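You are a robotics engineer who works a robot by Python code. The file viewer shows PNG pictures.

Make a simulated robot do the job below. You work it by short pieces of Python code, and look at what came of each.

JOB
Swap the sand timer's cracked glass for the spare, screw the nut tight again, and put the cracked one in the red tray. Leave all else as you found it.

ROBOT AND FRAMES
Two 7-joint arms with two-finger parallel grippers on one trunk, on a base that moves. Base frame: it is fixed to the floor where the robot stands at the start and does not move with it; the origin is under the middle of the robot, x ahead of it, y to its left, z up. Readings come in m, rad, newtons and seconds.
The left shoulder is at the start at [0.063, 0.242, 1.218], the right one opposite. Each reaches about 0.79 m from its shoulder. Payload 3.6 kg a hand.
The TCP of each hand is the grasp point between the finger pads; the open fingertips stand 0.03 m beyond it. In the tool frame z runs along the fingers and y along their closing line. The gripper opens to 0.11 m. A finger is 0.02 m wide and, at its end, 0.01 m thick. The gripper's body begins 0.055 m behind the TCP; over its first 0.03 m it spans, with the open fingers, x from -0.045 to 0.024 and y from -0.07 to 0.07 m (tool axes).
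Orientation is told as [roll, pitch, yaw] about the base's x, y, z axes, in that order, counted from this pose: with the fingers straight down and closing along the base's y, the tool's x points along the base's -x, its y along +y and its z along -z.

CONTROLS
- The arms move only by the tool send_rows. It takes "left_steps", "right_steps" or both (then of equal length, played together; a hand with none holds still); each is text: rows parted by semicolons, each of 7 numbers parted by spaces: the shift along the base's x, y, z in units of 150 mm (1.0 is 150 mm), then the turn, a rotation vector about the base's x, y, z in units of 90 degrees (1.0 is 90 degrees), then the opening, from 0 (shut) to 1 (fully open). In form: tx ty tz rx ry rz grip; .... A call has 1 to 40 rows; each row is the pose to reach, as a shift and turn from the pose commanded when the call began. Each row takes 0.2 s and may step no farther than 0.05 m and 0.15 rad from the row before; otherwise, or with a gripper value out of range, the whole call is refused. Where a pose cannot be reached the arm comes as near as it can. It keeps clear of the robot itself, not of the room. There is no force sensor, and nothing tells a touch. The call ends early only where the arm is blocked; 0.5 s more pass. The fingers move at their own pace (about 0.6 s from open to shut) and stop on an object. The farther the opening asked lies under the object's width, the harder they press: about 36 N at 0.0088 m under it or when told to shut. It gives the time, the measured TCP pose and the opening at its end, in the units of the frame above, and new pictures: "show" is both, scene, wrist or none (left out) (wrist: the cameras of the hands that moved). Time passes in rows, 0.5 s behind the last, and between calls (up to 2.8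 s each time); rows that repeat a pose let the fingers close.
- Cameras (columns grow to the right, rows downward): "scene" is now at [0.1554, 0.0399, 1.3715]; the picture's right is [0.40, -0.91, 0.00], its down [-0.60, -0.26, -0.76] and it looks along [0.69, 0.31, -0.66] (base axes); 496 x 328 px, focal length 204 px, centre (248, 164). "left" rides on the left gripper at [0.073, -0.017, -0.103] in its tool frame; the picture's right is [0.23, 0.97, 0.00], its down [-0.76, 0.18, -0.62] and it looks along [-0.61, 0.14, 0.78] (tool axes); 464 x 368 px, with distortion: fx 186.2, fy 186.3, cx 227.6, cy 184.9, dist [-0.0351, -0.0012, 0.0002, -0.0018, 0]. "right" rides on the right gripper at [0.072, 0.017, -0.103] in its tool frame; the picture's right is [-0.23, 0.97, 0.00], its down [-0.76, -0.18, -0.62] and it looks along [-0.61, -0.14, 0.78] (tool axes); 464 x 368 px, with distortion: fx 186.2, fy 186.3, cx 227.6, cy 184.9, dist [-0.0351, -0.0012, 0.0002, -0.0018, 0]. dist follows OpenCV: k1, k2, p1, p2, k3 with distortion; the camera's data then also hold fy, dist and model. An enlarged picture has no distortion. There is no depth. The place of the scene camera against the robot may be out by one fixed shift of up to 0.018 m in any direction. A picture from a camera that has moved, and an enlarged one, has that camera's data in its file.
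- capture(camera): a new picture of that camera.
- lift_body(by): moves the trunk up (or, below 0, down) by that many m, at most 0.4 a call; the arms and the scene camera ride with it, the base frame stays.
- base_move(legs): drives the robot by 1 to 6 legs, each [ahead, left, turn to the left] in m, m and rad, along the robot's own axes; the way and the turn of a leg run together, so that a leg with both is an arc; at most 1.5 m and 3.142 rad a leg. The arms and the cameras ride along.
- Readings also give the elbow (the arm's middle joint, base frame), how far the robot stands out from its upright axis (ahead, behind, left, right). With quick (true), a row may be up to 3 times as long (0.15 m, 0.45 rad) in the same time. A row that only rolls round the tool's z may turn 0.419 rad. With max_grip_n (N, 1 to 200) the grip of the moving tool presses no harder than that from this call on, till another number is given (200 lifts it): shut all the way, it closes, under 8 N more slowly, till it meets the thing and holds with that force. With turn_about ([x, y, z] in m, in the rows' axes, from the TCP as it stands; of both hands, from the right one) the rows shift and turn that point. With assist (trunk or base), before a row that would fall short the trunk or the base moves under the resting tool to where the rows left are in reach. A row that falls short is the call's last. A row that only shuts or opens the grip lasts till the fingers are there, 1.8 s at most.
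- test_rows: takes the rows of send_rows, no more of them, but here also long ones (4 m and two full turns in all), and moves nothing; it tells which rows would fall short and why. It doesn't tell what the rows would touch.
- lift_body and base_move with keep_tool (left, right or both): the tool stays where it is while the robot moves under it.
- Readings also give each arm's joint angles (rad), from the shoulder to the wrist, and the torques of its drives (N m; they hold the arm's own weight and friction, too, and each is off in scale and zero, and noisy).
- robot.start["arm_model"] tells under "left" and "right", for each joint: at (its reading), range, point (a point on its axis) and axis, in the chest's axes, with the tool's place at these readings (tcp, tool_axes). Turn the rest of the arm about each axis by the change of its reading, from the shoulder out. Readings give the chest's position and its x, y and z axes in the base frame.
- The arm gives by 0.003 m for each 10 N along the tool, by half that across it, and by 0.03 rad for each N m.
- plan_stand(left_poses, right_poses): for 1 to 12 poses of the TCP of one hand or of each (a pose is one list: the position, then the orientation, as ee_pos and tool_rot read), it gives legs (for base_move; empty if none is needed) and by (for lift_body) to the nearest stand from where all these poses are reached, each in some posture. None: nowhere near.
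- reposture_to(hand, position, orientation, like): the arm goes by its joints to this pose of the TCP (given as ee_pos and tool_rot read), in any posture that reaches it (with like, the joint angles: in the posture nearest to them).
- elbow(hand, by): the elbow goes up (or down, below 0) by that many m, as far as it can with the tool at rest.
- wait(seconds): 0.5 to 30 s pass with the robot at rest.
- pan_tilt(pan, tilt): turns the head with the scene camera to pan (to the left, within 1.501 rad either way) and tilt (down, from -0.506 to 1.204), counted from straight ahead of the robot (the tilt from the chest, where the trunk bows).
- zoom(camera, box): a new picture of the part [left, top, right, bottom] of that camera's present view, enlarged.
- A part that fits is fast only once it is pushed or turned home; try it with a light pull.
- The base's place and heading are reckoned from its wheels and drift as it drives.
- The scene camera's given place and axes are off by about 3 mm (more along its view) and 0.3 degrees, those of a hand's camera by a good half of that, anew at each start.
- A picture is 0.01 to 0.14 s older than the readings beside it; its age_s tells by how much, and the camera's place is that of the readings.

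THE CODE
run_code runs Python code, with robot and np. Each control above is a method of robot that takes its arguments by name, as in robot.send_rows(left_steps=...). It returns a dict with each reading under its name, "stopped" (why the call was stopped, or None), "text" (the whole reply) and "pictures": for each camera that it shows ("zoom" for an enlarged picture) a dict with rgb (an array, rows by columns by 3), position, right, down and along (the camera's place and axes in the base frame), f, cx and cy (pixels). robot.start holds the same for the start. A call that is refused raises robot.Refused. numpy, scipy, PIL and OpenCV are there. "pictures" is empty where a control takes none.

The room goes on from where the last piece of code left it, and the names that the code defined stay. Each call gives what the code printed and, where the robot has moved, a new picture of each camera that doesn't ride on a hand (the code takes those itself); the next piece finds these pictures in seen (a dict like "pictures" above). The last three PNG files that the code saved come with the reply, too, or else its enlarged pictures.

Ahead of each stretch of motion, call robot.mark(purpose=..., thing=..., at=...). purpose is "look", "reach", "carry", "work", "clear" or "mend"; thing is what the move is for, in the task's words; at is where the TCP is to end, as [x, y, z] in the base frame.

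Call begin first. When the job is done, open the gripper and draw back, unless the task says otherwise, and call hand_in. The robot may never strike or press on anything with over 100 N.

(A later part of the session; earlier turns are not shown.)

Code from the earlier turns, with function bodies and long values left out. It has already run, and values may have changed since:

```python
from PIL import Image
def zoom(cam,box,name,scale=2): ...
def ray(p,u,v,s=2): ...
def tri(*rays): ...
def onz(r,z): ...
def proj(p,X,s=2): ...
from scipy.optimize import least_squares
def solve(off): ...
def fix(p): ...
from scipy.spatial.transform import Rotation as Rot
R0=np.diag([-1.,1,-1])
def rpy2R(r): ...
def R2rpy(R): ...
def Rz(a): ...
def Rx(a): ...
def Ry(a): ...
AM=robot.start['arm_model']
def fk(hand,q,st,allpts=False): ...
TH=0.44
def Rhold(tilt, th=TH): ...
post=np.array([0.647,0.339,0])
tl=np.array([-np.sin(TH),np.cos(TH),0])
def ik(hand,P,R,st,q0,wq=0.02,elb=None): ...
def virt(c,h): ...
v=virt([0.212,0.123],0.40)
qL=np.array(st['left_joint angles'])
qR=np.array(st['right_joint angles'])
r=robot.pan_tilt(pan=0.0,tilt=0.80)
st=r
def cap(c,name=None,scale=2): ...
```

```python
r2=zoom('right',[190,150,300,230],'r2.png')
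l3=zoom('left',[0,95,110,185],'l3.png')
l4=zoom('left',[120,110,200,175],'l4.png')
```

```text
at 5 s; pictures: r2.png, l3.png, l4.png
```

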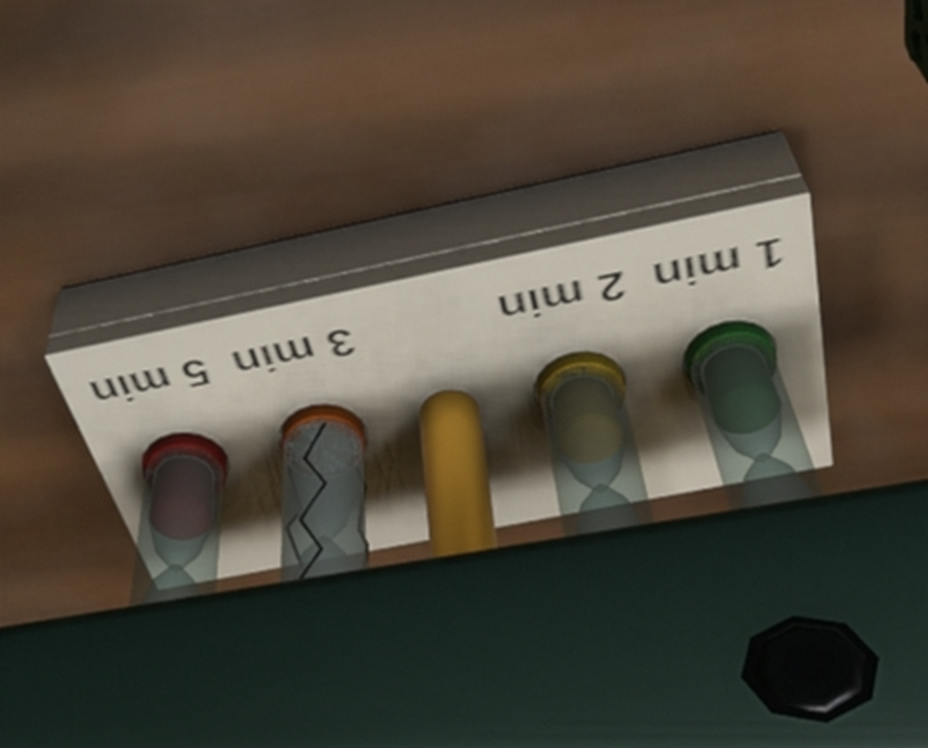

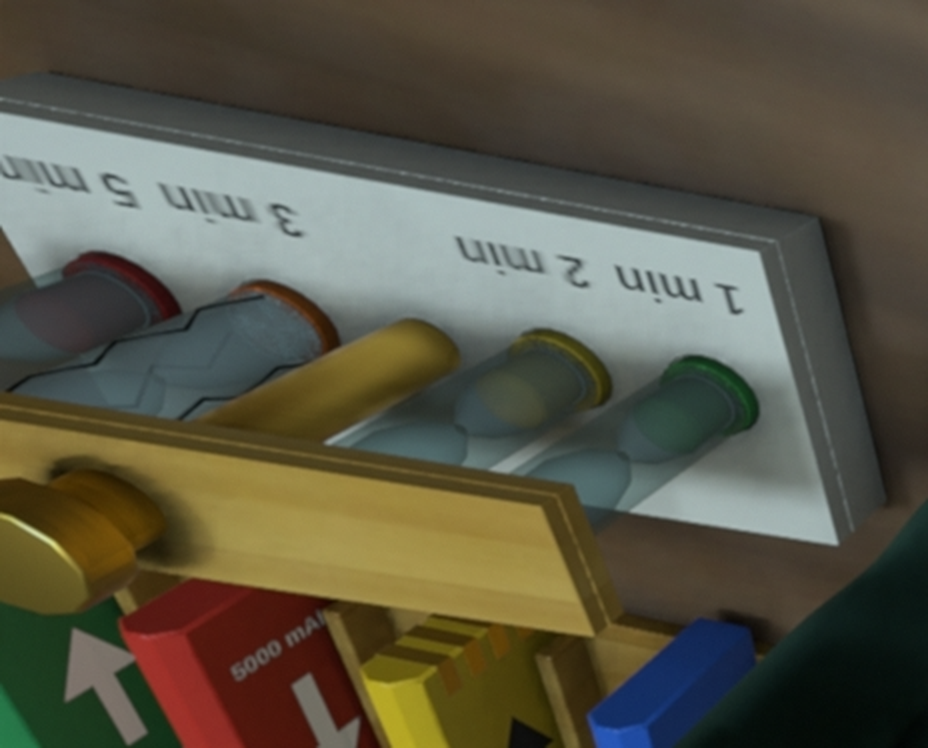

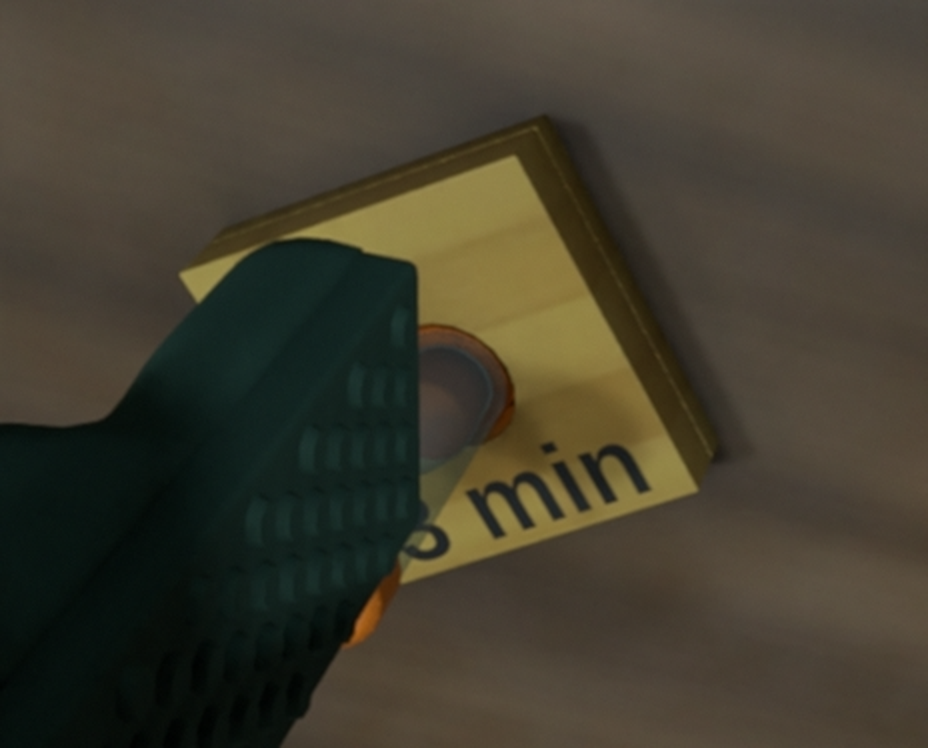

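```python
print('TFL',tri(ray(r2,810,193),ray(l3,760,252)))
print('BFL',tri(ray(r2,781,131),ray(l3,820,218)))
print('TBL',tri(ray(r2,833,464),ray(l3,838,545)))
print('BFR',tri(ray(r2,64,288),ray(l3,50,72)))
for zz in (0.879,0.881): print('TFR',onz(ray(r2,45,355),zz))
print('post',tri(ray(r2,450,417),ray(l3,420,352)))
print('bar',onz(ray(l3,541,505),0.966),onz(ray(l3,592,636),0.966))
print('block',[onz(ray(l4,*p),0.872) for p in [(179,274),(516,155),(697,490),(447,392)]])

from scipy.spatial.transform import Slerp
CMD={}
def upd(r):
    global st
    st=r
    return r
def pose(h,r=None):
    r=r or st
    return np.array(r[h+'_ee_pos']),rpy2R(r[h+'_tool_rot'])
for h in ('left','right'):
    p,R=pose(h);CMD[h]=[p,R,1.0]
def fmt(h,seq):
    p0,Rc,_=CMD[h];rows=[]
    for p,R,g in seq:
        rv=Rot.from_matrix(R@Rc.T).as_rotvec()
        rows.append(' '.join('%.5f'%x for x in list((p-p0)/0.15)+list(rv/(np.pi/2))+[g]))
    return '; '.join(rows)
def smooth(n):
    t=np.arange(1,n+1)/n
    return 0.5*t+0.5*(0.5-0.5*np.cos(np.pi*t))
def seg(a,b,n=None,v=0.04,w=0.13,ease=True):
    pa,Ra,ga=a;pb,Rb,gb=b
    rv=Rot.from_matrix(Rb@Ra.T).as_rotvec()
    k=1.29 if ease else 1
    if n is None: n=max(1,int(np.ceil(k*max(np.linalg.norm(pb-pa)/v,np.linalg.norm(rv)/w))))
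    ts=smooth(n) if ease else np.arange(1,n+1)/n
    return [(pa+(pb-pa)*t,Rot.from_rotvec(rv*t).as_matrix()@Ra,ga+(gb-ga)*t) for t in ts]
def brief(r):
    print('t',r['time'],'stopped',r['stopped'])
    for h in ('left','right'):
        p,R=pose(h,r)
        print(h,p,np.array(r[h+'_tool_rot']),'w',r[h+'_width'],'err mm',((p-CMD[h][0])*1000).round(1),'rot',Rot.from_matrix(R@CMD[h][1].T).as_rotvec().round(3))
        print('   q',r[h+'_joint angles'],'tau',r[h+'_joint torques'],'elb',r[h+'_elbow'])
def send(L=None,Rr=None,test=False,**kw):
    if L and Rr:
        n=max(len(L),len(Rr));L=L+[L[-1]]*(n-len(L));Rr=Rr+[Rr[-1]]*(n-len(Rr))
    a={}
    if L:a['left_steps']=fmt('left',L)
    if Rr:a['right_steps']=fmt('right',Rr)
    if test:
        r=robot.test_rows(**a);print(r['text']);return r
    r=upd(robot.send_rows(**a,**kw))
    if L:CMD['left']=list(L[-1])
    if Rr:CMD['right']=list(Rr[-1])
    brief(r)
    if r['stopped']: print(r['text'])
    return r
```

```text
TFL (array([0.5658, 0.4012, 0.8783]), [0.0028, 0.0028])
BFL (array([0.5662, 0.4011, 0.85  ]), [0.003, 0.003])
TBL (array([0.6476, 0.4392, 0.8789]), [0.0027, 0.0027])
BFR (array([0.6488, 0.2272, 0.8464]), [0.0027, 0.0027])
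TFR [0.6423 0.226  0.879 ]
TFR [0.6406 0.2262 0.881 ]
post (array([0.6489, 0.333 , 0.8797]), [0.0033, 0.0033])
bar [0.5961 0.4088 0.966 ] [0.6297 0.4234 0.966 ]
block [array([0.5439, 0.4842, 0.872 ]), array([0.4867, 0.5248, 0.872 ]), array([0.5276, 0.5815, 0.872 ]), array([0.537 , 0.5334, 0.872 ])]
at 5 s; pictures: none, as the robot has not moved
```

```python
post=np.array([0.648,0.333,0.]);TH=0.43
tl=np.array([-np.sin(TH),np.cos(TH),0]);tn=np.array([np.cos(TH),np.sin(TH),0]);ez=np.array([0,0,1.])
def T(n,l,z): return post+n*tn+l*tl+z*ez
def bez(a,ctrl,b,n):
    pts=[a[0]]+list(ctrl)+[b[0]]
    rv=Rot.from_matrix(b[1]@a[1].T).as_rotvec();out=[]
    for t in smooth(n):
        P=[np.array(x) for x in pts]
        while len(P)>1:P=[P[i]*(1-t)+P[i+1]*t for i in range(len(P)-1)]
        out.append((P[0],Rot.from_rotvec(rv*t).as_matrix()@a[1],a[2]+(b[2]-a[2])*t))
    return out
RH=Rhold(1.0,TH)
hold=T(0,-0.085,0.881)
pre=hold-0.085*RH[:,2]
Rs=bez(CMD['right'],[T(-0.12,-0.2,1.08),hold-0.16*RH[:,2]],(pre,RH,1.0),18)
Ls=bez(CMD['left'],[T(-0.08,0.15,1.14)],(T(0,0,1.08),Rz(TH-1.9)@R0,0.5),18)
_=send(Ls,Rs,test=True)
```

```text
every row is in reach
at 5 s; pictures: scene
```

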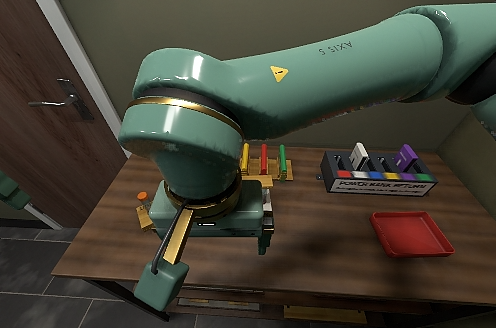

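```python
robot.mark(purpose='reach',thing="sand timer's base and nut",at=[float(x) for x in T(0,0,1.08)])
r=send(Ls,Rs)
cl=cap('left');cr=cap('right')
s1=zoom('scene',[190,150,310,260],'s1.png')
```

```text
t 9.0 stopped None
left [0.6484 0.3321 1.0802] [-0.005  0.    -1.473] w 0.0555 err mm [ 0.4 -0.9  0.2] rot [-0.     0.005 -0.003]
   q [1.55, 0.185, -1.208, 1.494, 2.335, -2.431, 0.314] tau [13.13, -0.25, 9.35, 1.42, 0.02, 0.12, -0.04] elb [0.4458, 0.519, 1.1855]
right [0.7135 0.1895 0.9257] [-0.012  1.    -1.152] w 0.1101 err mm [ 0.2 -1.2 -1.2] rot [-0.003  0.006 -0.001]
   q [1.103, 0.826, -1.307, 1.524, -1.246, 1.075, -1.651] tau [14.41, 3.8, 7.27, 2.65, 0.59, 0.04, 0.09] elb [0.6239, -0.1916, 1.0939]
at 9 s; pictures: scene, left.png, right.png, s1.png
```

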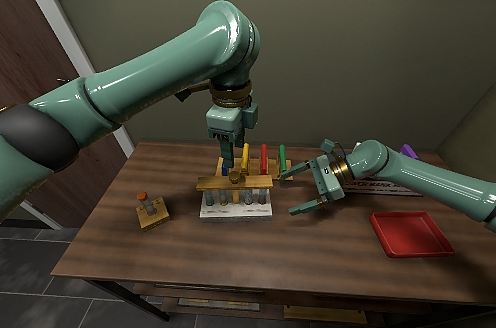

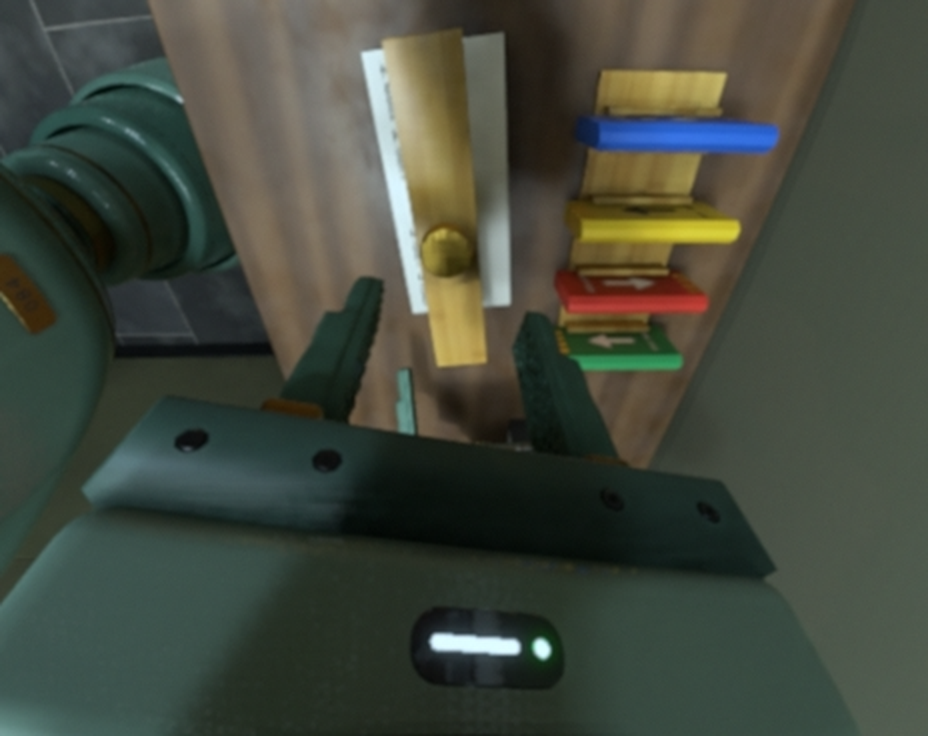

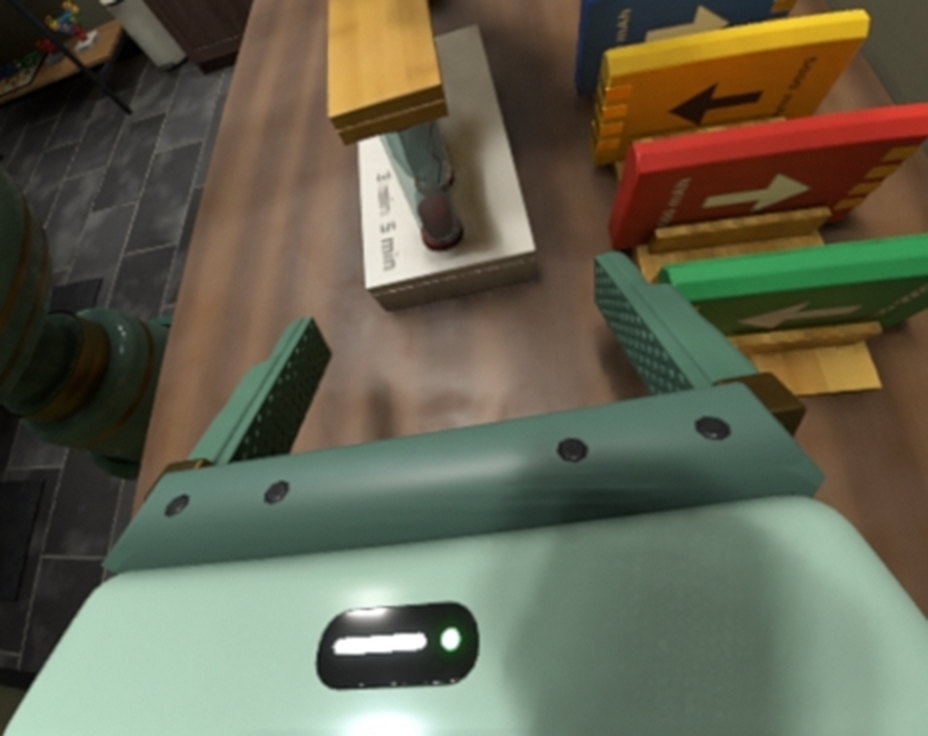

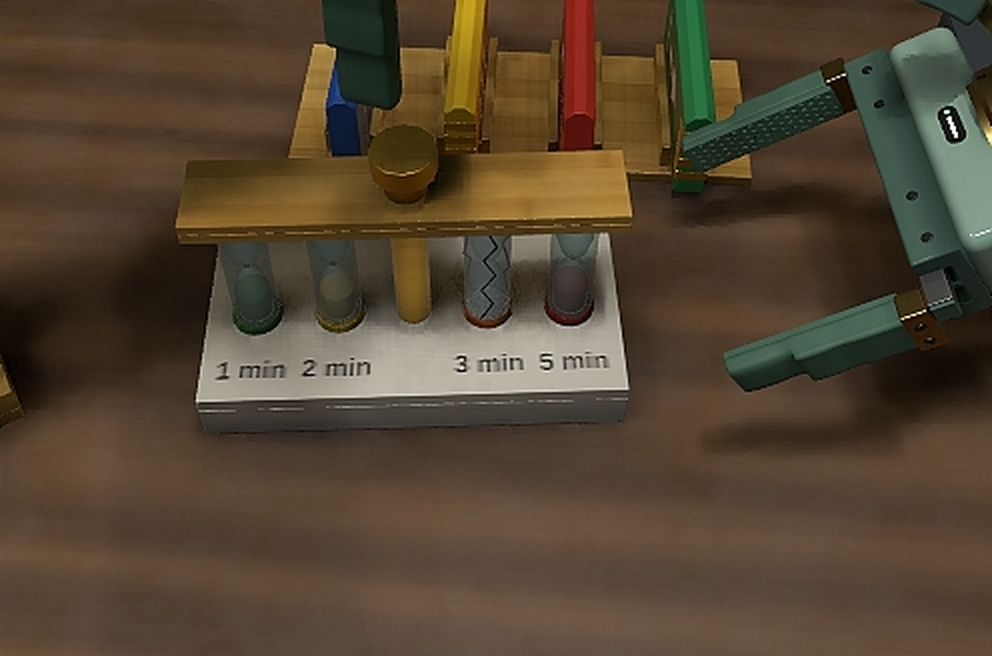

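```python
la=zoom('left',[150,5,290,195],'la.png')
ra=zoom('right',[150,0,290,165],'ra.png')
sa=zoom('scene',[192,162,282,222],'sa.png')
```

```text
at 9 s; pictures: la.png, ra.png, sa.png
```

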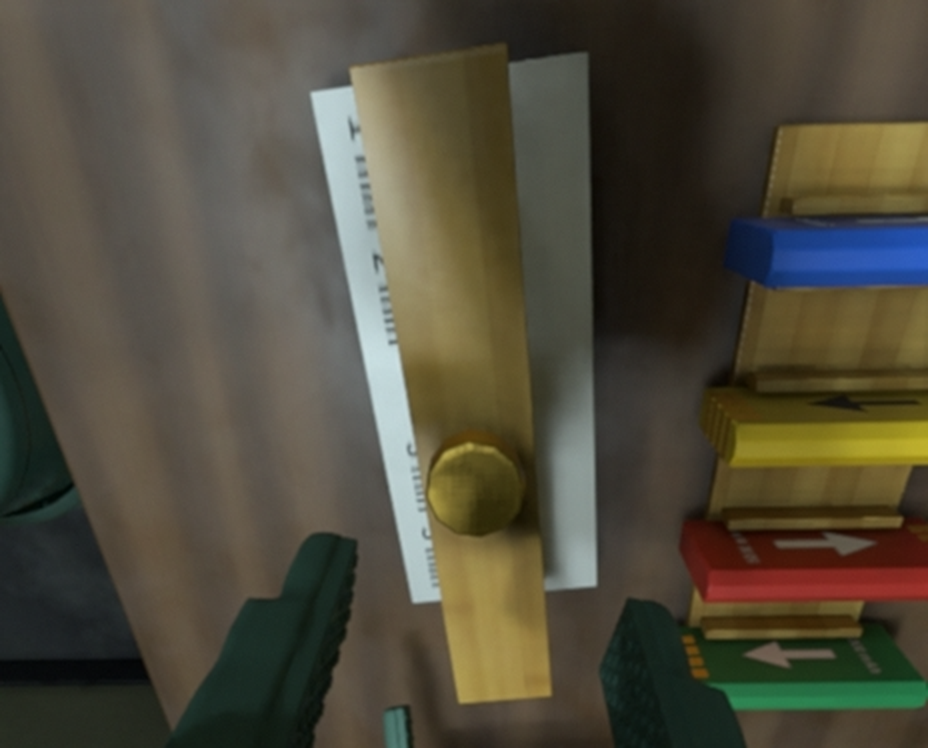

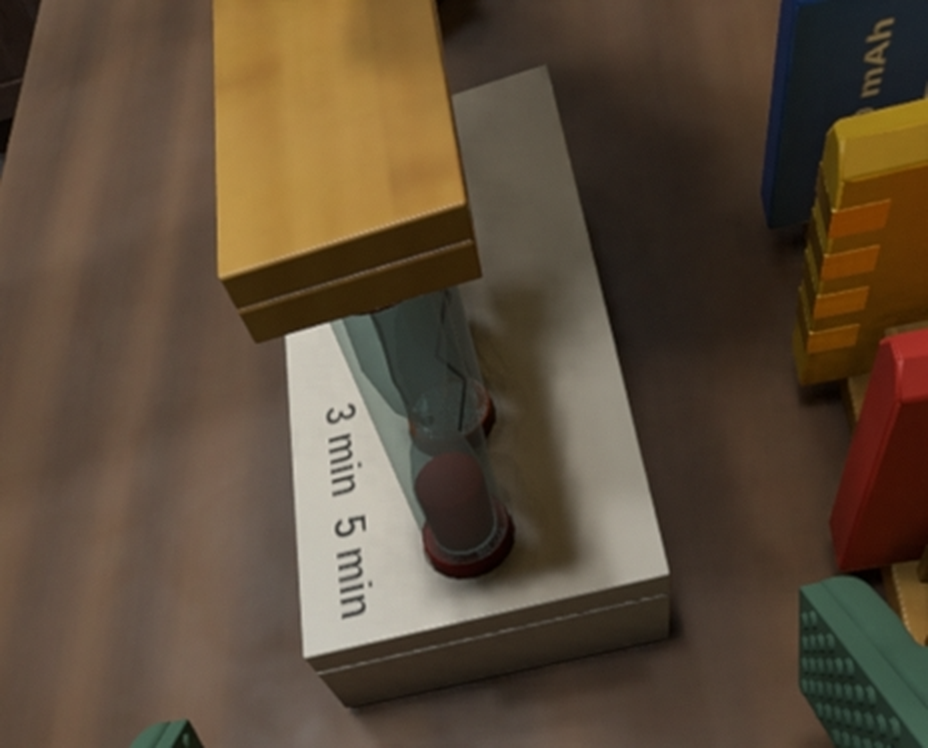

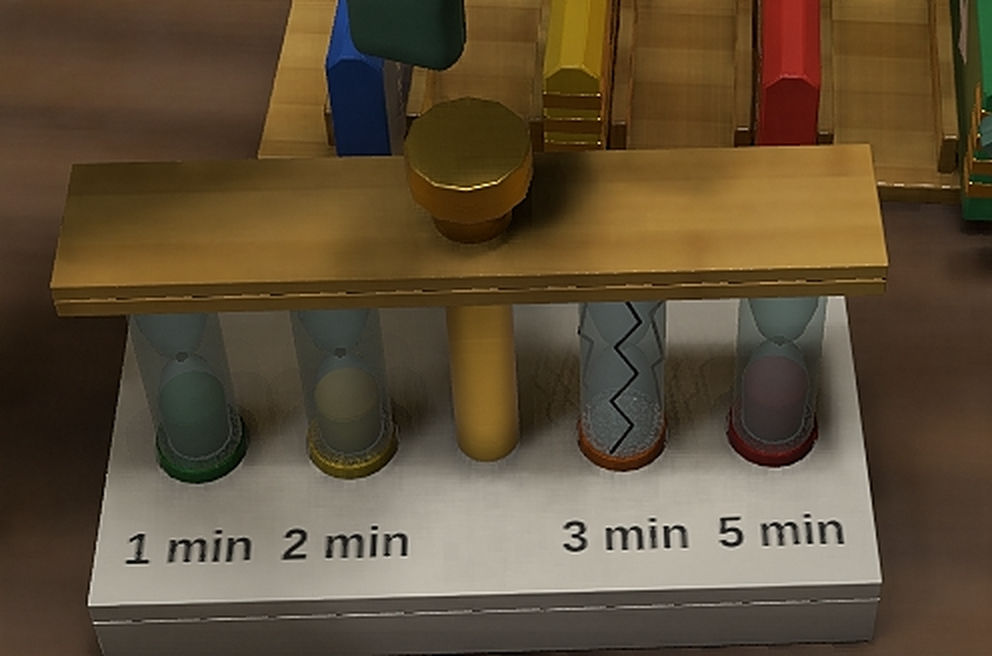

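```python
lb=zoom('left',[188,97,260,155],'lb.png')
sb=zoom('scene',[112,180,194,234],'sb.png')
sc=zoom('scene',[196,150,278,204],'sc.png')
```

```text
at 9 s; pictures: lb.png, sb.png, sc.png
```

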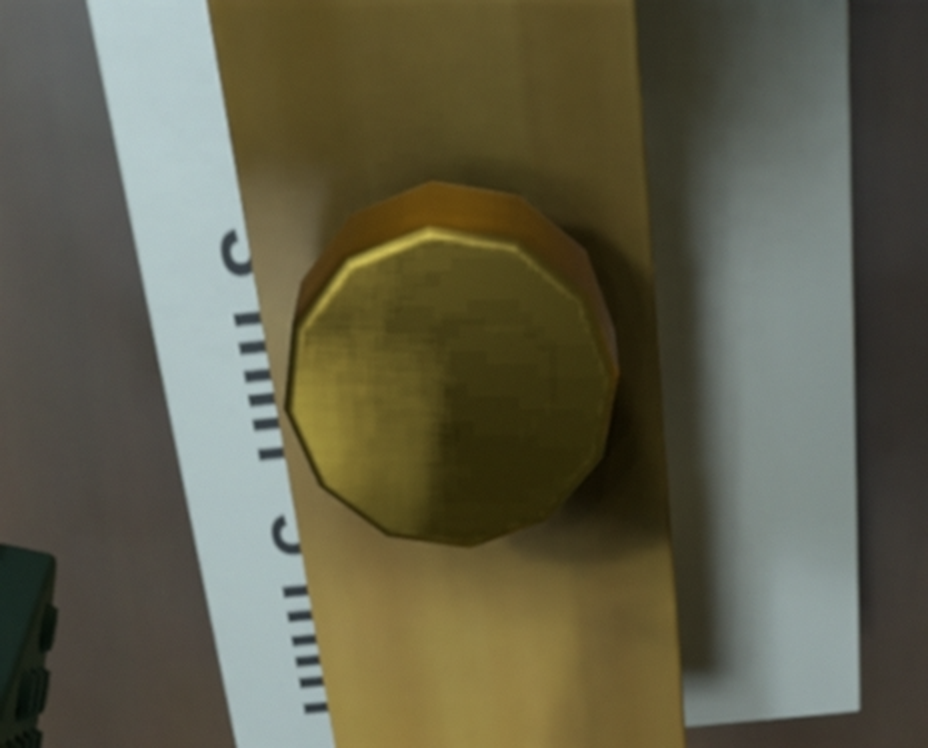

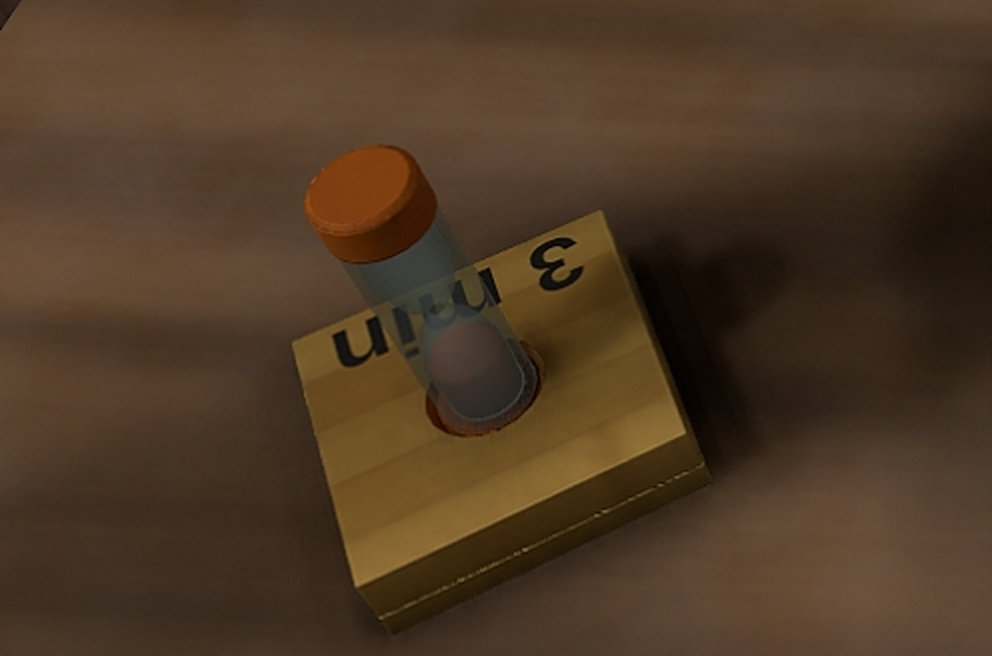

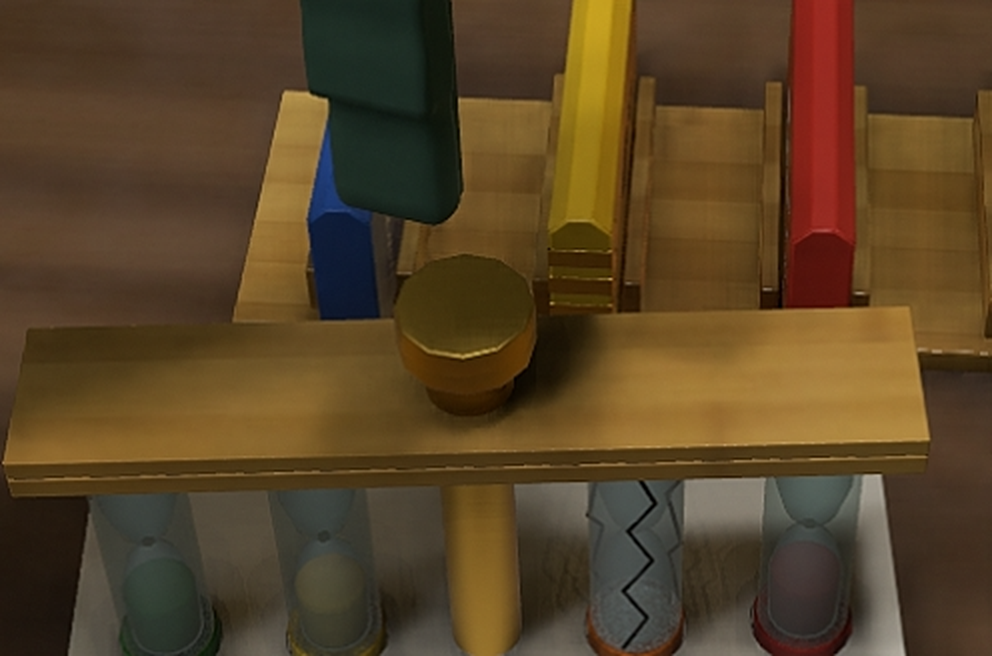

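```python
# params: bx,by,bth,bl,bw,bz, barx,bary,barth,barl,barw,barz, nutx,nuty,nutz, z0, barbot
def corner(c,th,hl,hw,z,k):
    sn=-1 if k[0]=='F' else 1; sl=1 if k[1]=='L' else -1
    return np.array([c[0],c[1],z])+sn*hw*np.array([np.cos(th),np.sin(th),0])+sl*hl*np.array([-np.sin(th),np.cos(th),0])
def model(x,name):
    kind,k=name.split('_')
    if kind=='base': return corner(x[0:2],x[2],x[3],x[4],x[5],k)
    if kind=='bot': return corner(x[0:2],x[2],x[3],x[4],x[15],k)
    if kind=='bar': return corner(x[6:8],x[8],x[9],x[10],x[11],k)
    if kind=='barb': return corner(x[6:8],x[8],x[9],x[10],x[16],k)
    if kind=='nut': return x[12:15]
O=[('la',la,{'base_FL':(310,92),'base_BL':(588,52),'base_BR':(597,586),'base_FR':(412,603),'bar_FL':(350,67),'bar_BL':(507,43),'bar_BR':(552,696),'bar_FR':(458,704)}),
('la',lb,{'nut_c':(451,388)}),
('l3',l3,{'base_FL':(760,252),'base_BL':(838,545),'bot_FL':(820,218),'bot_FR':(50,72),'bar_FL':(541,505),'bar_BL':(592,636),'barb_FL':(572,485),'barb_BL':(623,612)}),
('ra',ra,{'base_FR':(303,657),'base_BR':(669,572),'base_BL':(546,66),'bot_FR':(348,707),'bot_BR':(668,637),'bar_FR':(219,279),'bar_BR':(467,203),'barb_FR':(255,343),'barb_BR':(482,276)}),
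('r2',r2,{'base_FL':(810,193),'bot_FL':(781,131),'base_BL':(833,464),'bot_FR':(64,288),'base_FR':(45,355)}),
('s',sa,{'base_FL':(88,606),'base_FR':(882,582),'bot_FR':(874,640),'bar_FL':(51,289),'bar_BL':(72,164),'bar_BR':(869,144),'bar_FR':(888,266),'barb_FL':(58,316),'barb_FR':(885,294),'nut_c':(468,143)})]
cams=['la','l3','ra','r2','s']
def camfix(p,d):
    q=dict(p);q['position']=np.array(p['position'])+d[:3];Rr=Rot.from_rotvec(d[3:]).as_matrix()
    for k in ('right','down','along'): q[k]=Rr@np.array(p[k])
    return q
def res(x):
    out=[]
    for c,p,D in O:
        d=x[17+6*cams.index(c):23+6*cams.index(c)];q=camfix(p,d)
        for k,uv in D.items(): out+=list((proj(q,model(x,k))-uv)/1.5)
    for i,c in enumerate(cams):
        d=x[17+6*i:23+6*i]
        out+=list(d[:3]/{'la':0.001,'s':0.012}.get(c,0.0025))+list(d[3:]/0.005)
    out+=list((x[12:14]-x[0:2])/0.0005)
    return np.array(out)
x0=np.r_[0.648,0.333,0.43,0.095,0.045,0.879,0.648,0.333,0.43,0.093,0.018,0.966,0.648,0.333,0.99,0.85,0.955,np.zeros(30)]
sol=least_squares(res,x0,x_scale=0.001);X=sol.x
print('base',X[:6],'\nbar',X[6:12],'\nnut',X[12:15],'z0',X[15],'barbot',X[16]);print(X[17:].reshape(5,6));print(np.abs(sol.fun).max(),sol.fun.std())
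DS=X[17+24:]
LB=camfix(lb,X[17:23]);SA=camfix(sa,DS);SB=camfix(sb,DS)
V=[onz(ray(LB,*p),X[14]) for p in [(432,227),(517,243),(583,296),(612,370),(600,450),(547,519),(470,546),(385,534),(319,485),(286,409),(297,330),(352,262)]]
V=np.array(V);c=V.mean(0);print(c,np.linalg.norm(V-c,axis=1),np.degrees(np.arctan2(V[:,1]-c[1],V[:,0]-c[0]))%30)
for n,(u,v) in dict(g1=(202,455),g2=(353,451),post=(488,440),g3=(623,443),g4=(773,440)).items():
    p=onz(ray(SA,u,v),X[5]);print(n,p,(p-X[:3])[:2]@tn[:2],(p-X[:3])[:2]@tl[:2])
```

```text
base [0.6426 0.3314 0.4337 0.0943 0.0447 0.882 ] 
bar [0.6427 0.3314 0.4322 0.0912 0.0178 0.9694] 
nut [0.6428 0.3316 0.9927] z0 0.8538960562023327 barbot 0.9592747875048678
[[ 0.0002  0.0001  0.0002  0.0043  0.0026  0.0009]
 [-0.0033 -0.0017 -0.0004 -0.0059  0.0024 -0.0015]
 [-0.0001  0.0007  0.0001 -0.0008 -0.0003 -0.0011]
 [ 0.0017  0.0008 -0.0005 -0.0014 -0.0012 -0.0007]
 [ 0.008  -0.0063 -0.0081  0.     -0.0006 -0.0029]]
1.6797737859385506 0.49837320530991724
[0.6428 0.3313 0.9927] [0.0134 0.0133 0.0134 0.0134 0.0134 0.0137 0.0135 0.0136 0.0137 0.0137 0.0133 0.0131] [23.9232 24.3647 25.0999 26.9528 27.3611 25.1228 25.1668 23.8426 24.315  24.6619 25.9741 24.4515]
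g1 [0.6096 0.3948 0.882 ] -0.003667902144652175 0.07132870441728054
g2 [0.6253 0.3606 0.882 ] -0.0036681632830011853 0.03370258818326715
post [0.6413 0.3308 0.882 ] -0.0014717395947304599 -1.1979730600209327e-05
g3 [0.6537 0.2992 0.882 ] -0.0034180860429218617 -0.03386358589606635
g4 [0.6691 0.2649 0.882 ] -0.0037061258221418292 -0.0715399483720075
at 9 s; pictures: none, as the robot has not moved
```

```python
def fmt(h,seq):
    p0,Rc,_=CMD[h];rows=[];prev=np.zeros(3)
    for p,R,g in seq:
        rv=Rot.from_matrix(R@Rc.T).as_rotvec();a=np.linalg.norm(rv)
        if a>1e-6:
            c=[rv,rv/a*(a-2*np.pi),rv/a*(a+2*np.pi)]
            rv=min(c,key=lambda v:np.linalg.norm(v-prev))
        prev=rv
        rows.append(' '.join('%.5f'%x for x in list((p-p0)/0.15)+list(rv/(np.pi/2))+[g]))
    return '; '.join(rows)
def down(yaw): return Rz(yaw)@R0
def spin(p0,p1,y0,y1,g0,g1,n,ease=True):
    ts=smooth(n) if ease else np.arange(1,n+1)/n
    return [(p0+(p1-p0)*t,down(y0+(y1-y0)*t),g0+(g1-g0)*t) for t in ts]
post=np.array([0.6427,0.3314,0.]);THo=TH;TH=0.433
tl=np.array([-np.sin(TH),np.cos(TH),0]);tn=np.array([np.cos(TH),np.sin(TH),0])
RH=Rhold(1.0,TH);hold=T(0,-0.084,0.885)
Rs=seg(CMD['right'],(hold,RH,1.0),n=7)+[(hold,RH,0.86),(hold,RH,0.78),(hold,RH,0.70),(hold,RH,0.70)]
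Y0=np.radians(-260)
Ls=spin(CMD['left'][0],T(0,0,1.045),THo-1.9,Y0,0.5,0.42,11)
try: _=send(Ls,Rs,test=True)
except Exception as e: print(e)
print(fmt('left',Ls))
```

```text
every row is in reach
-0.00196 -0.00059 -0.01297 0.00000 -0.00000 -0.10855 0.49555; -0.00461 -0.00139 -0.03047 0.00000 -0.00000 -0.25506 0.48955; -0.00787 -0.00237 -0.05195 0.00000 -0.00000 -0.43485 0.48219; -0.01159 -0.00350 -0.07653 0.00000 -0.00000 -0.64053 0.47376; -0.01561 -0.00471 -0.10306 0.00000 -0.00000 -0.86265 0.46466; -0.01973 -0.00596 -0.13027 0.00000 -0.00000 -1.09040 0.45534; -0.02375 -0.00717 -0.15681 0.00000 -0.00000 -1.31252 0.44624; -0.02747 -0.00829 -0.18138 0.00000 -0.00000 -1.51821 0.43781; -0.03072 -0.00927 -0.20286 0.00000 -0.00000 -1.69800 0.43045; -0.03337 -0.01007 -0.22036 0.00000 -0.00000 -1.84450 0.42445; -0.03533 -0.01067 -0.23333 0.00000 -0.00000 -1.95306 0.42000
at 9 s; pictures: scene
```

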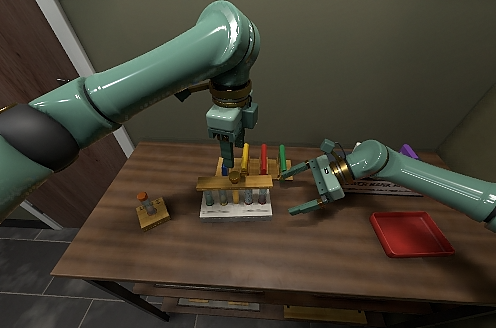

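```python
robot.mark(purpose='reach',thing="sand timer's base (to steady it) and nut",at=[float(x) for x in hold])
r=send(Ls,Rs)
cl=cap('left');cr=cap('right')
s1=zoom('scene',[190,150,310,260],'s1.png')
```

```text
Traceback (most recent call last):
  File "code20", line 3, in <module>
    r=send(Ls,Rs)
  File "code13", line 52, in send
    r=upd(robot.send_rows(**a,**kw))
          ~~~~~~~~~~~~~~~^^^^^^^^^^
Refused: row 2 steps farther than a row can; nothing moved
at 9 s; pictures: scene
```

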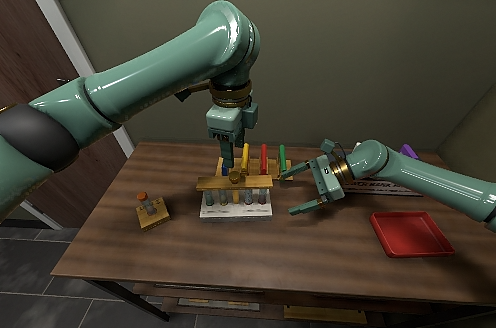

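```python
p0=CMD['left'][0];p1=T(0,0,1.061)
Ls=spin(p0,p1,THo-1.9,Y0,0.5,0.42,11)
Ls=[(p0+(p1-p0)*(i+1)/11,R,g) for i,(p,R,g) in enumerate(Ls)]
r=send(Ls,Rs)
cl=cap('left');cr=cap('right')
s1=zoom('scene',[190,150,310,260],'s1.png')
```

```text
t 11.6 stopped None
left [0.6428 0.3311 1.0625] [-0.003 -0.002  1.737] w 0.0467 err mm [ 0.1 -0.3  1.5] rot [ 0.002 -0.003 -0.008]
   q [1.422, 0.164, -1.101, 1.536, 2.32, -2.588, -2.648] tau [13.21, -1.0, 8.81, 1.69, 0.01, 0.1, -0.03] elb [0.4438, 0.5128, 1.1479]
right [0.679  0.2533 0.8838] [-0.001  1.001 -1.142] w 0.0899 err mm [ 1.1 -1.9 -1.2] rot [ 0.001  0.001 -0.003]
   q [1.051, 0.649, -1.353, 1.466, -1.307, 0.922, -1.557] tau [12.6, 1.86, 6.13, 3.61, 0.6, 0.13, -0.16] elb [0.6225, -0.1415, 1.0656]
at 12 s; pictures: scene, left.png, right.png, s1.png
```

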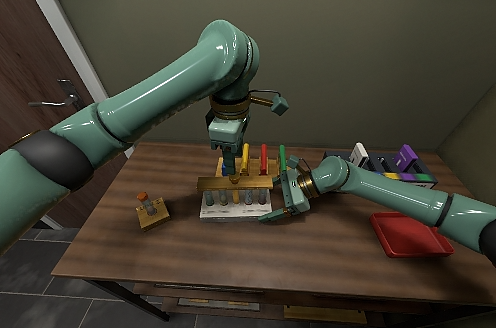

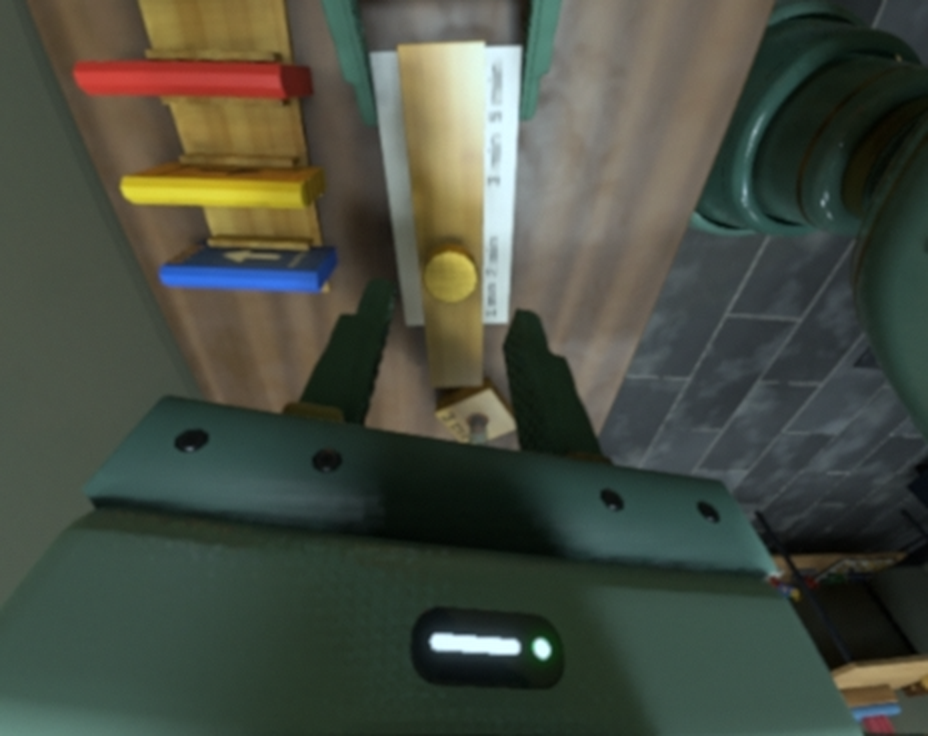

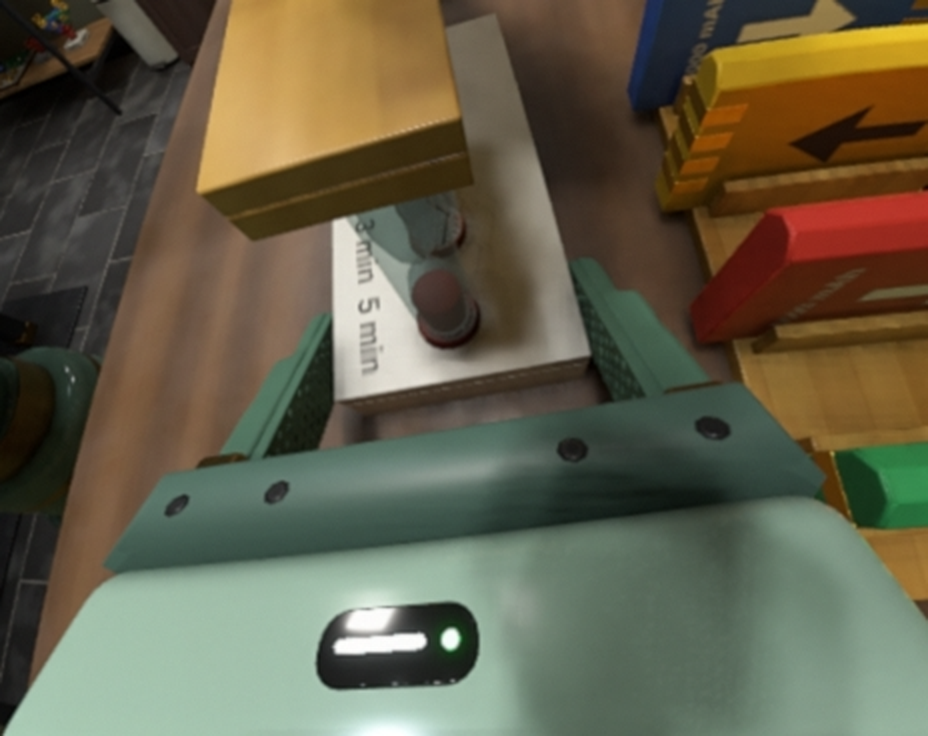

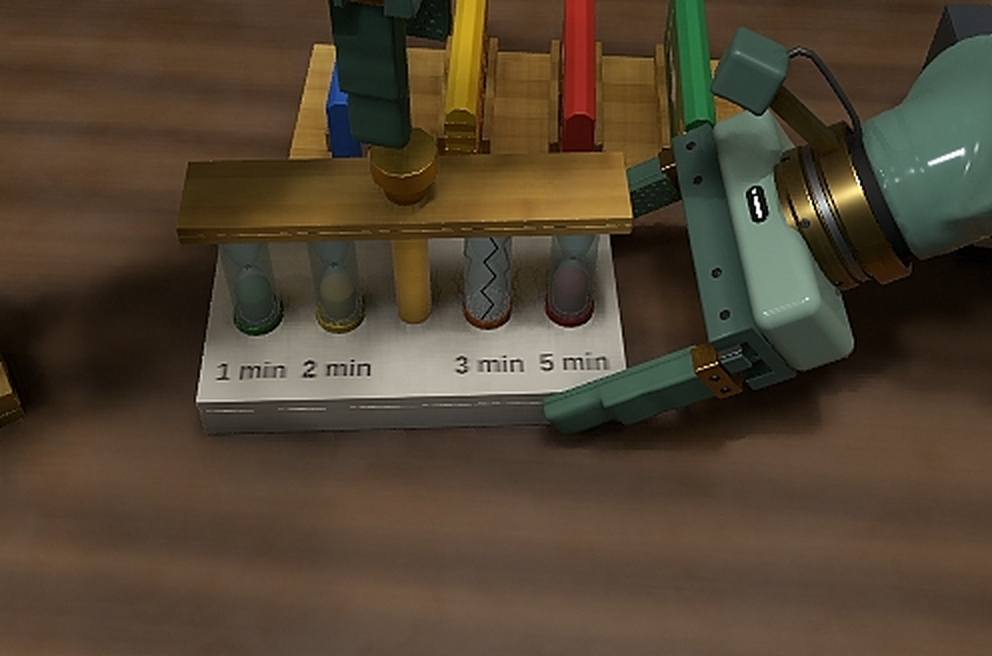

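```python
lc=zoom('left',[150,10,300,205],'lc.png')
ld=zoom('left',[189,108,261,166],'ld.png')
sd=zoom('scene',[192,162,282,222],'sd.png')
```

```text
at 12 s; pictures: lc.png, ld.png, sd.png
```

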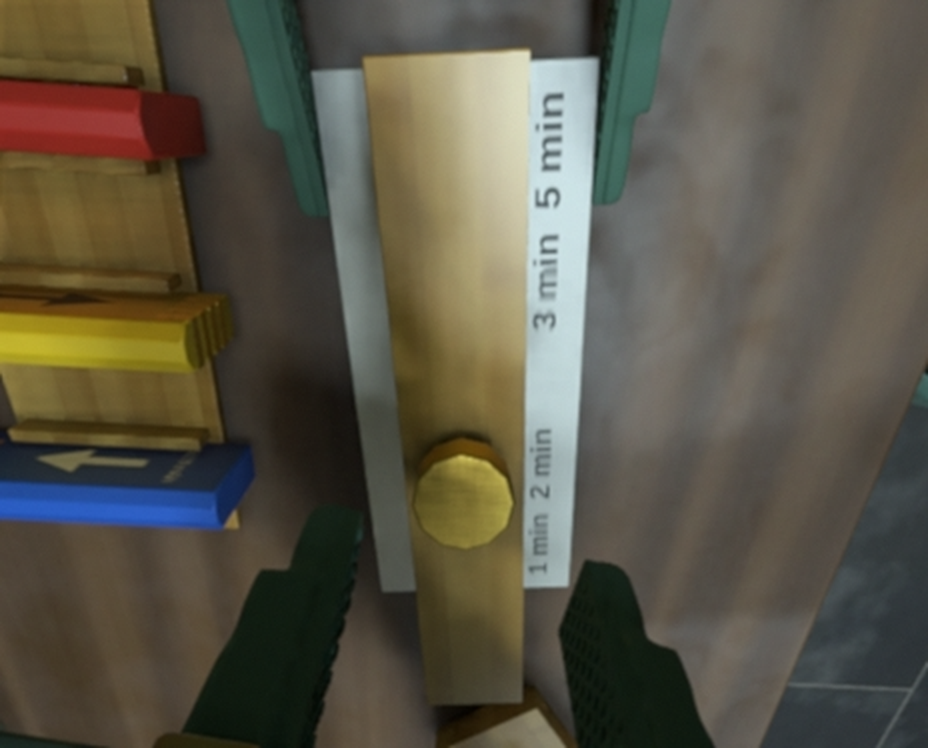

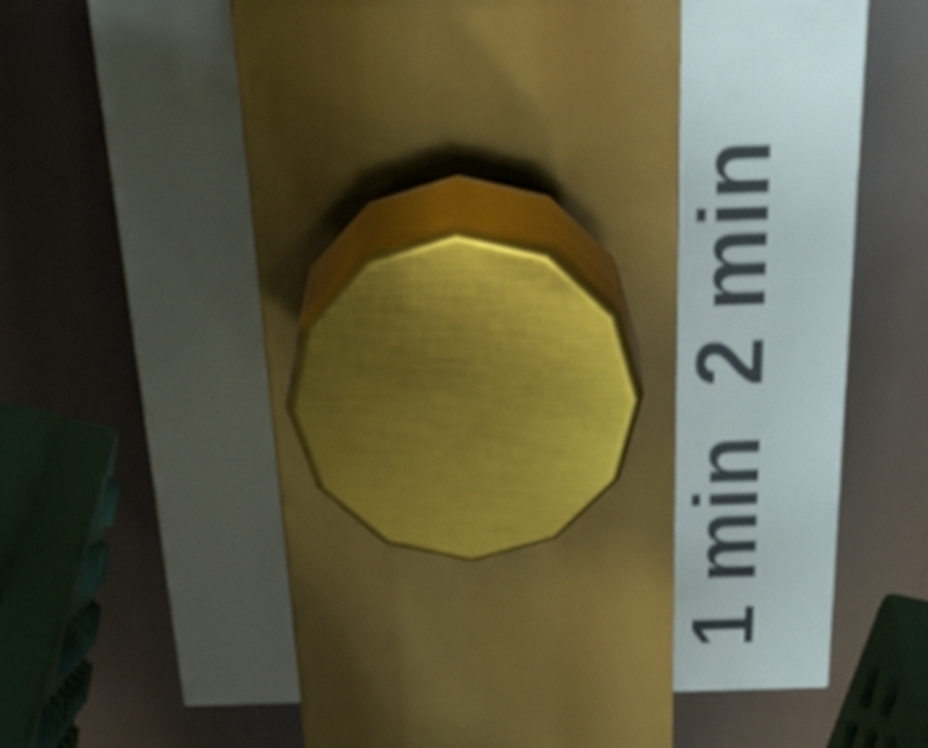

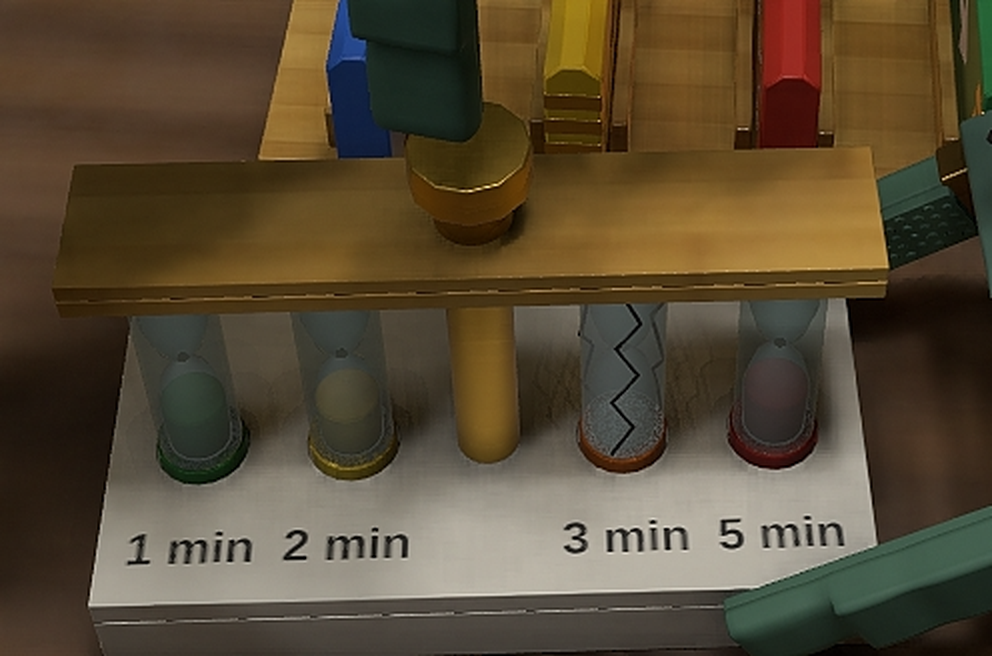

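```python
O2=O+[('lc',lc,{'base_BR':(312,71),'base_FR':(599,57),'base_FL':(569,587),'base_BL':(382,592),'bar_BR':(362,57),'bar_FR':(531,49),'bar_FL':(523,702),'bar_BL':(429,705)}),('lc',ld,{'nut_c':(465,402)})]
cams=['la','l3','ra','r2','s','lc']
def mount(p,m):
    A=np.array([p['right'],p['down'],p['along']]).T
    return camfix(p,np.r_[A@m[:3],A@m[3:]])
def getcam(x,c,p):
    i=cams.index(c);d=x[17+6*i:23+6*i]
    if c[0]=='l': p=mount(p,x[53:59])
    if c[0]=='r': p=mount(p,x[59:65])
    return camfix(p,d)
def res2(x):
    out=[]
    for c,p,D in O2:
        q=getcam(x,c,p)
        for k,uv in D.items(): out+=list((proj(q,model(x,k))-uv)/1.2)
    for i,c in enumerate(cams):
        d=x[17+6*i:23+6*i]
        out+=list(d[:3]/{'la':0.0005,'lc':0.0005,'s':0.012}.get(c,0.002))+list(d[3:]/0.003)
    for m in (x[53:59],x[59:65]): out+=list(m[:3]/0.0018)+list(m[3:]/0.003)
    out+=list((x[12:14]-x[0:2])/0.0005)+[(x[4]-0.045)/0.0003]
    return np.array(out)
sol=least_squares(res2,np.r_[X[:17],np.zeros(48)],x_scale=0.001);X=sol.x
print('base',X[:6],'\nbar',X[6:12],'\nnut',X[12:15],'z0',X[15],'barbot',X[16]);print(X[17:].reshape(-1,6));print(np.abs(sol.fun).max(),sol.fun.std())
print(np.sqrt(np.diag(np.linalg.inv(sol.jac.T@sol.jac)))[:17])
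ML=X[53:59];MR=X[59:65];DS=X[17+24:17+30]
LD=getcam(X,'lc',ld)
V=np.array([onz(ray(LD,*p),X[14]) for p in [(457,235),(550,254),(615,315),(641,398),(619,479),(556,537),(471,559),(386,541),(319,488),(289,406),(302,327),(363,261)]]);c=V.mean(0)
print(c,np.linalg.norm(V-c,axis=1),np.degrees(np.arctan2(V[:,1]-c[1],V[:,0]-c[0]))%30)
o,d=ray(LD,458,175);o2=V[0];print('head bottom',tri((o,d),(o2,ez)))
SD=camfix(sd,DS)
print('scene head bottom',tri(ray(SD,470,226),(c-0.0134*tn,ez)),'top',tri(ray(SD,468,192),(c-0.0134*tn,ez)))
print('neck',onz(ray(SD,436,222),X[11]),onz(ray(SD,512,222),X[11]),onz(ray(SD,474,244),X[11]))
```

```text
base [0.6432 0.3332 0.4346 0.0947 0.0449 0.8806] 
bar [0.6433 0.3331 0.4335 0.0915 0.0179 0.9685] 
nut [0.6434 0.3333 0.9918] z0 0.8524470855222279 barbot 0.958297613722444
[[ 0.     -0.0001  0.0001  0.0013  0.001   0.001 ]
 [-0.0024  0.0002  0.0001 -0.0025 -0.0002 -0.0008]
 [ 0.0004  0.0012  0.0003 -0.0004 -0.0004 -0.0006]
 [ 0.0012  0.0008 -0.0001 -0.001  -0.0006  0.0001]
 [ 0.0078 -0.0054 -0.0076 -0.0002 -0.0003 -0.0017]
 [ 0.     -0.0001 -0.0001 -0.0015  0.0013  0.0006]
 [ 0.0013 -0.0014 -0.001   0.0037 -0.0001 -0.0012]
 [ 0.001  -0.0001  0.0006 -0.0008 -0.0002 -0.0002]]
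2.0639180399111487 0.5543605207531519
[0.0006 0.0005 0.0021 0.0003 0.0002 0.0016 0.0005 0.0005 0.0021 0.0003 0.0001 0.0015 0.0005 0.0004 0.0014 0.0017 0.0015]
[0.6435 0.3335 0.9918] [0.0133 0.0136 0.0136 0.0137 0.0138 0.0136 0.0134 0.0135 0.0136 0.0136 0.0137 0.0136] [24.4875 24.0774 24.7284 24.7791 25.2934 25.3056 24.6582 24.3345 24.4735 23.6376 25.9257 26.0028]
head bottom (array([0.649 , 0.3214, 0.9792]), [0.0001, 0.0001])
scene head bottom (array([0.6314, 0.3277, 0.9805]), [0.0002, 0.0002]) top (array([0.6314, 0.3276, 0.9919]), [0.0003, 0.0003])
neck [0.6381 0.3397 0.9685] [0.6447 0.3241 0.9685] [0.6358 0.3292 0.9685]
at 12 s; pictures: none, as the robot has not moved
```

```python
post=np.array([0.6434,0.3333,0.]);TH=0.434
tl=np.array([-np.sin(TH),np.cos(TH),0]);tn=np.array([np.cos(TH),np.sin(TH),0])
ZN=1.004
g=T(0,0,ZN)
robot.mark(purpose='reach',thing='nut',at=[float(x) for x in g])
Ls=seg(CMD['left'],(g,down(Y0),0.36),n=5)+[(g,down(Y0),0.36),(g,down(Y0),0.0)]
r=send(Ls)
cl=cap('left')
s1=zoom('scene',[192,150,282,222],'s1.png')
le=zoom('left',[180,130,290,220],'le.png')
```

```text
t 13.9 stopped None
left [0.6433 0.3327 1.006 ] [0.001 0.    1.741] w 0.026 err mm [-0.1 -0.6  2. ] rot [-0.     0.001 -0.004]
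   q [1.251, 0.15, -1.051, 1.532, 2.124, -2.569, -2.733] tau [13.32, -0.91, 9.31, 2.82, -0.16, 0.04, -0.09] elb [0.4277, 0.5037, 1.1008]
right [0.679  0.2533 0.8838] [-0.003  1.004 -1.139] w 0.0899 err mm [ 1.1 -1.9 -1.2] rot [0.003 0.003 0.001]
   q [1.051, 0.649, -1.351, 1.464, -1.306, 0.923, -1.56] tau [13.42, 2.01, 4.96, 3.83, 0.15, 0.46, 0.32] elb [0.6259, -0.1411, 1.0621]
at 14 s; pictures: scene, left.png, s1.png, le.png
```

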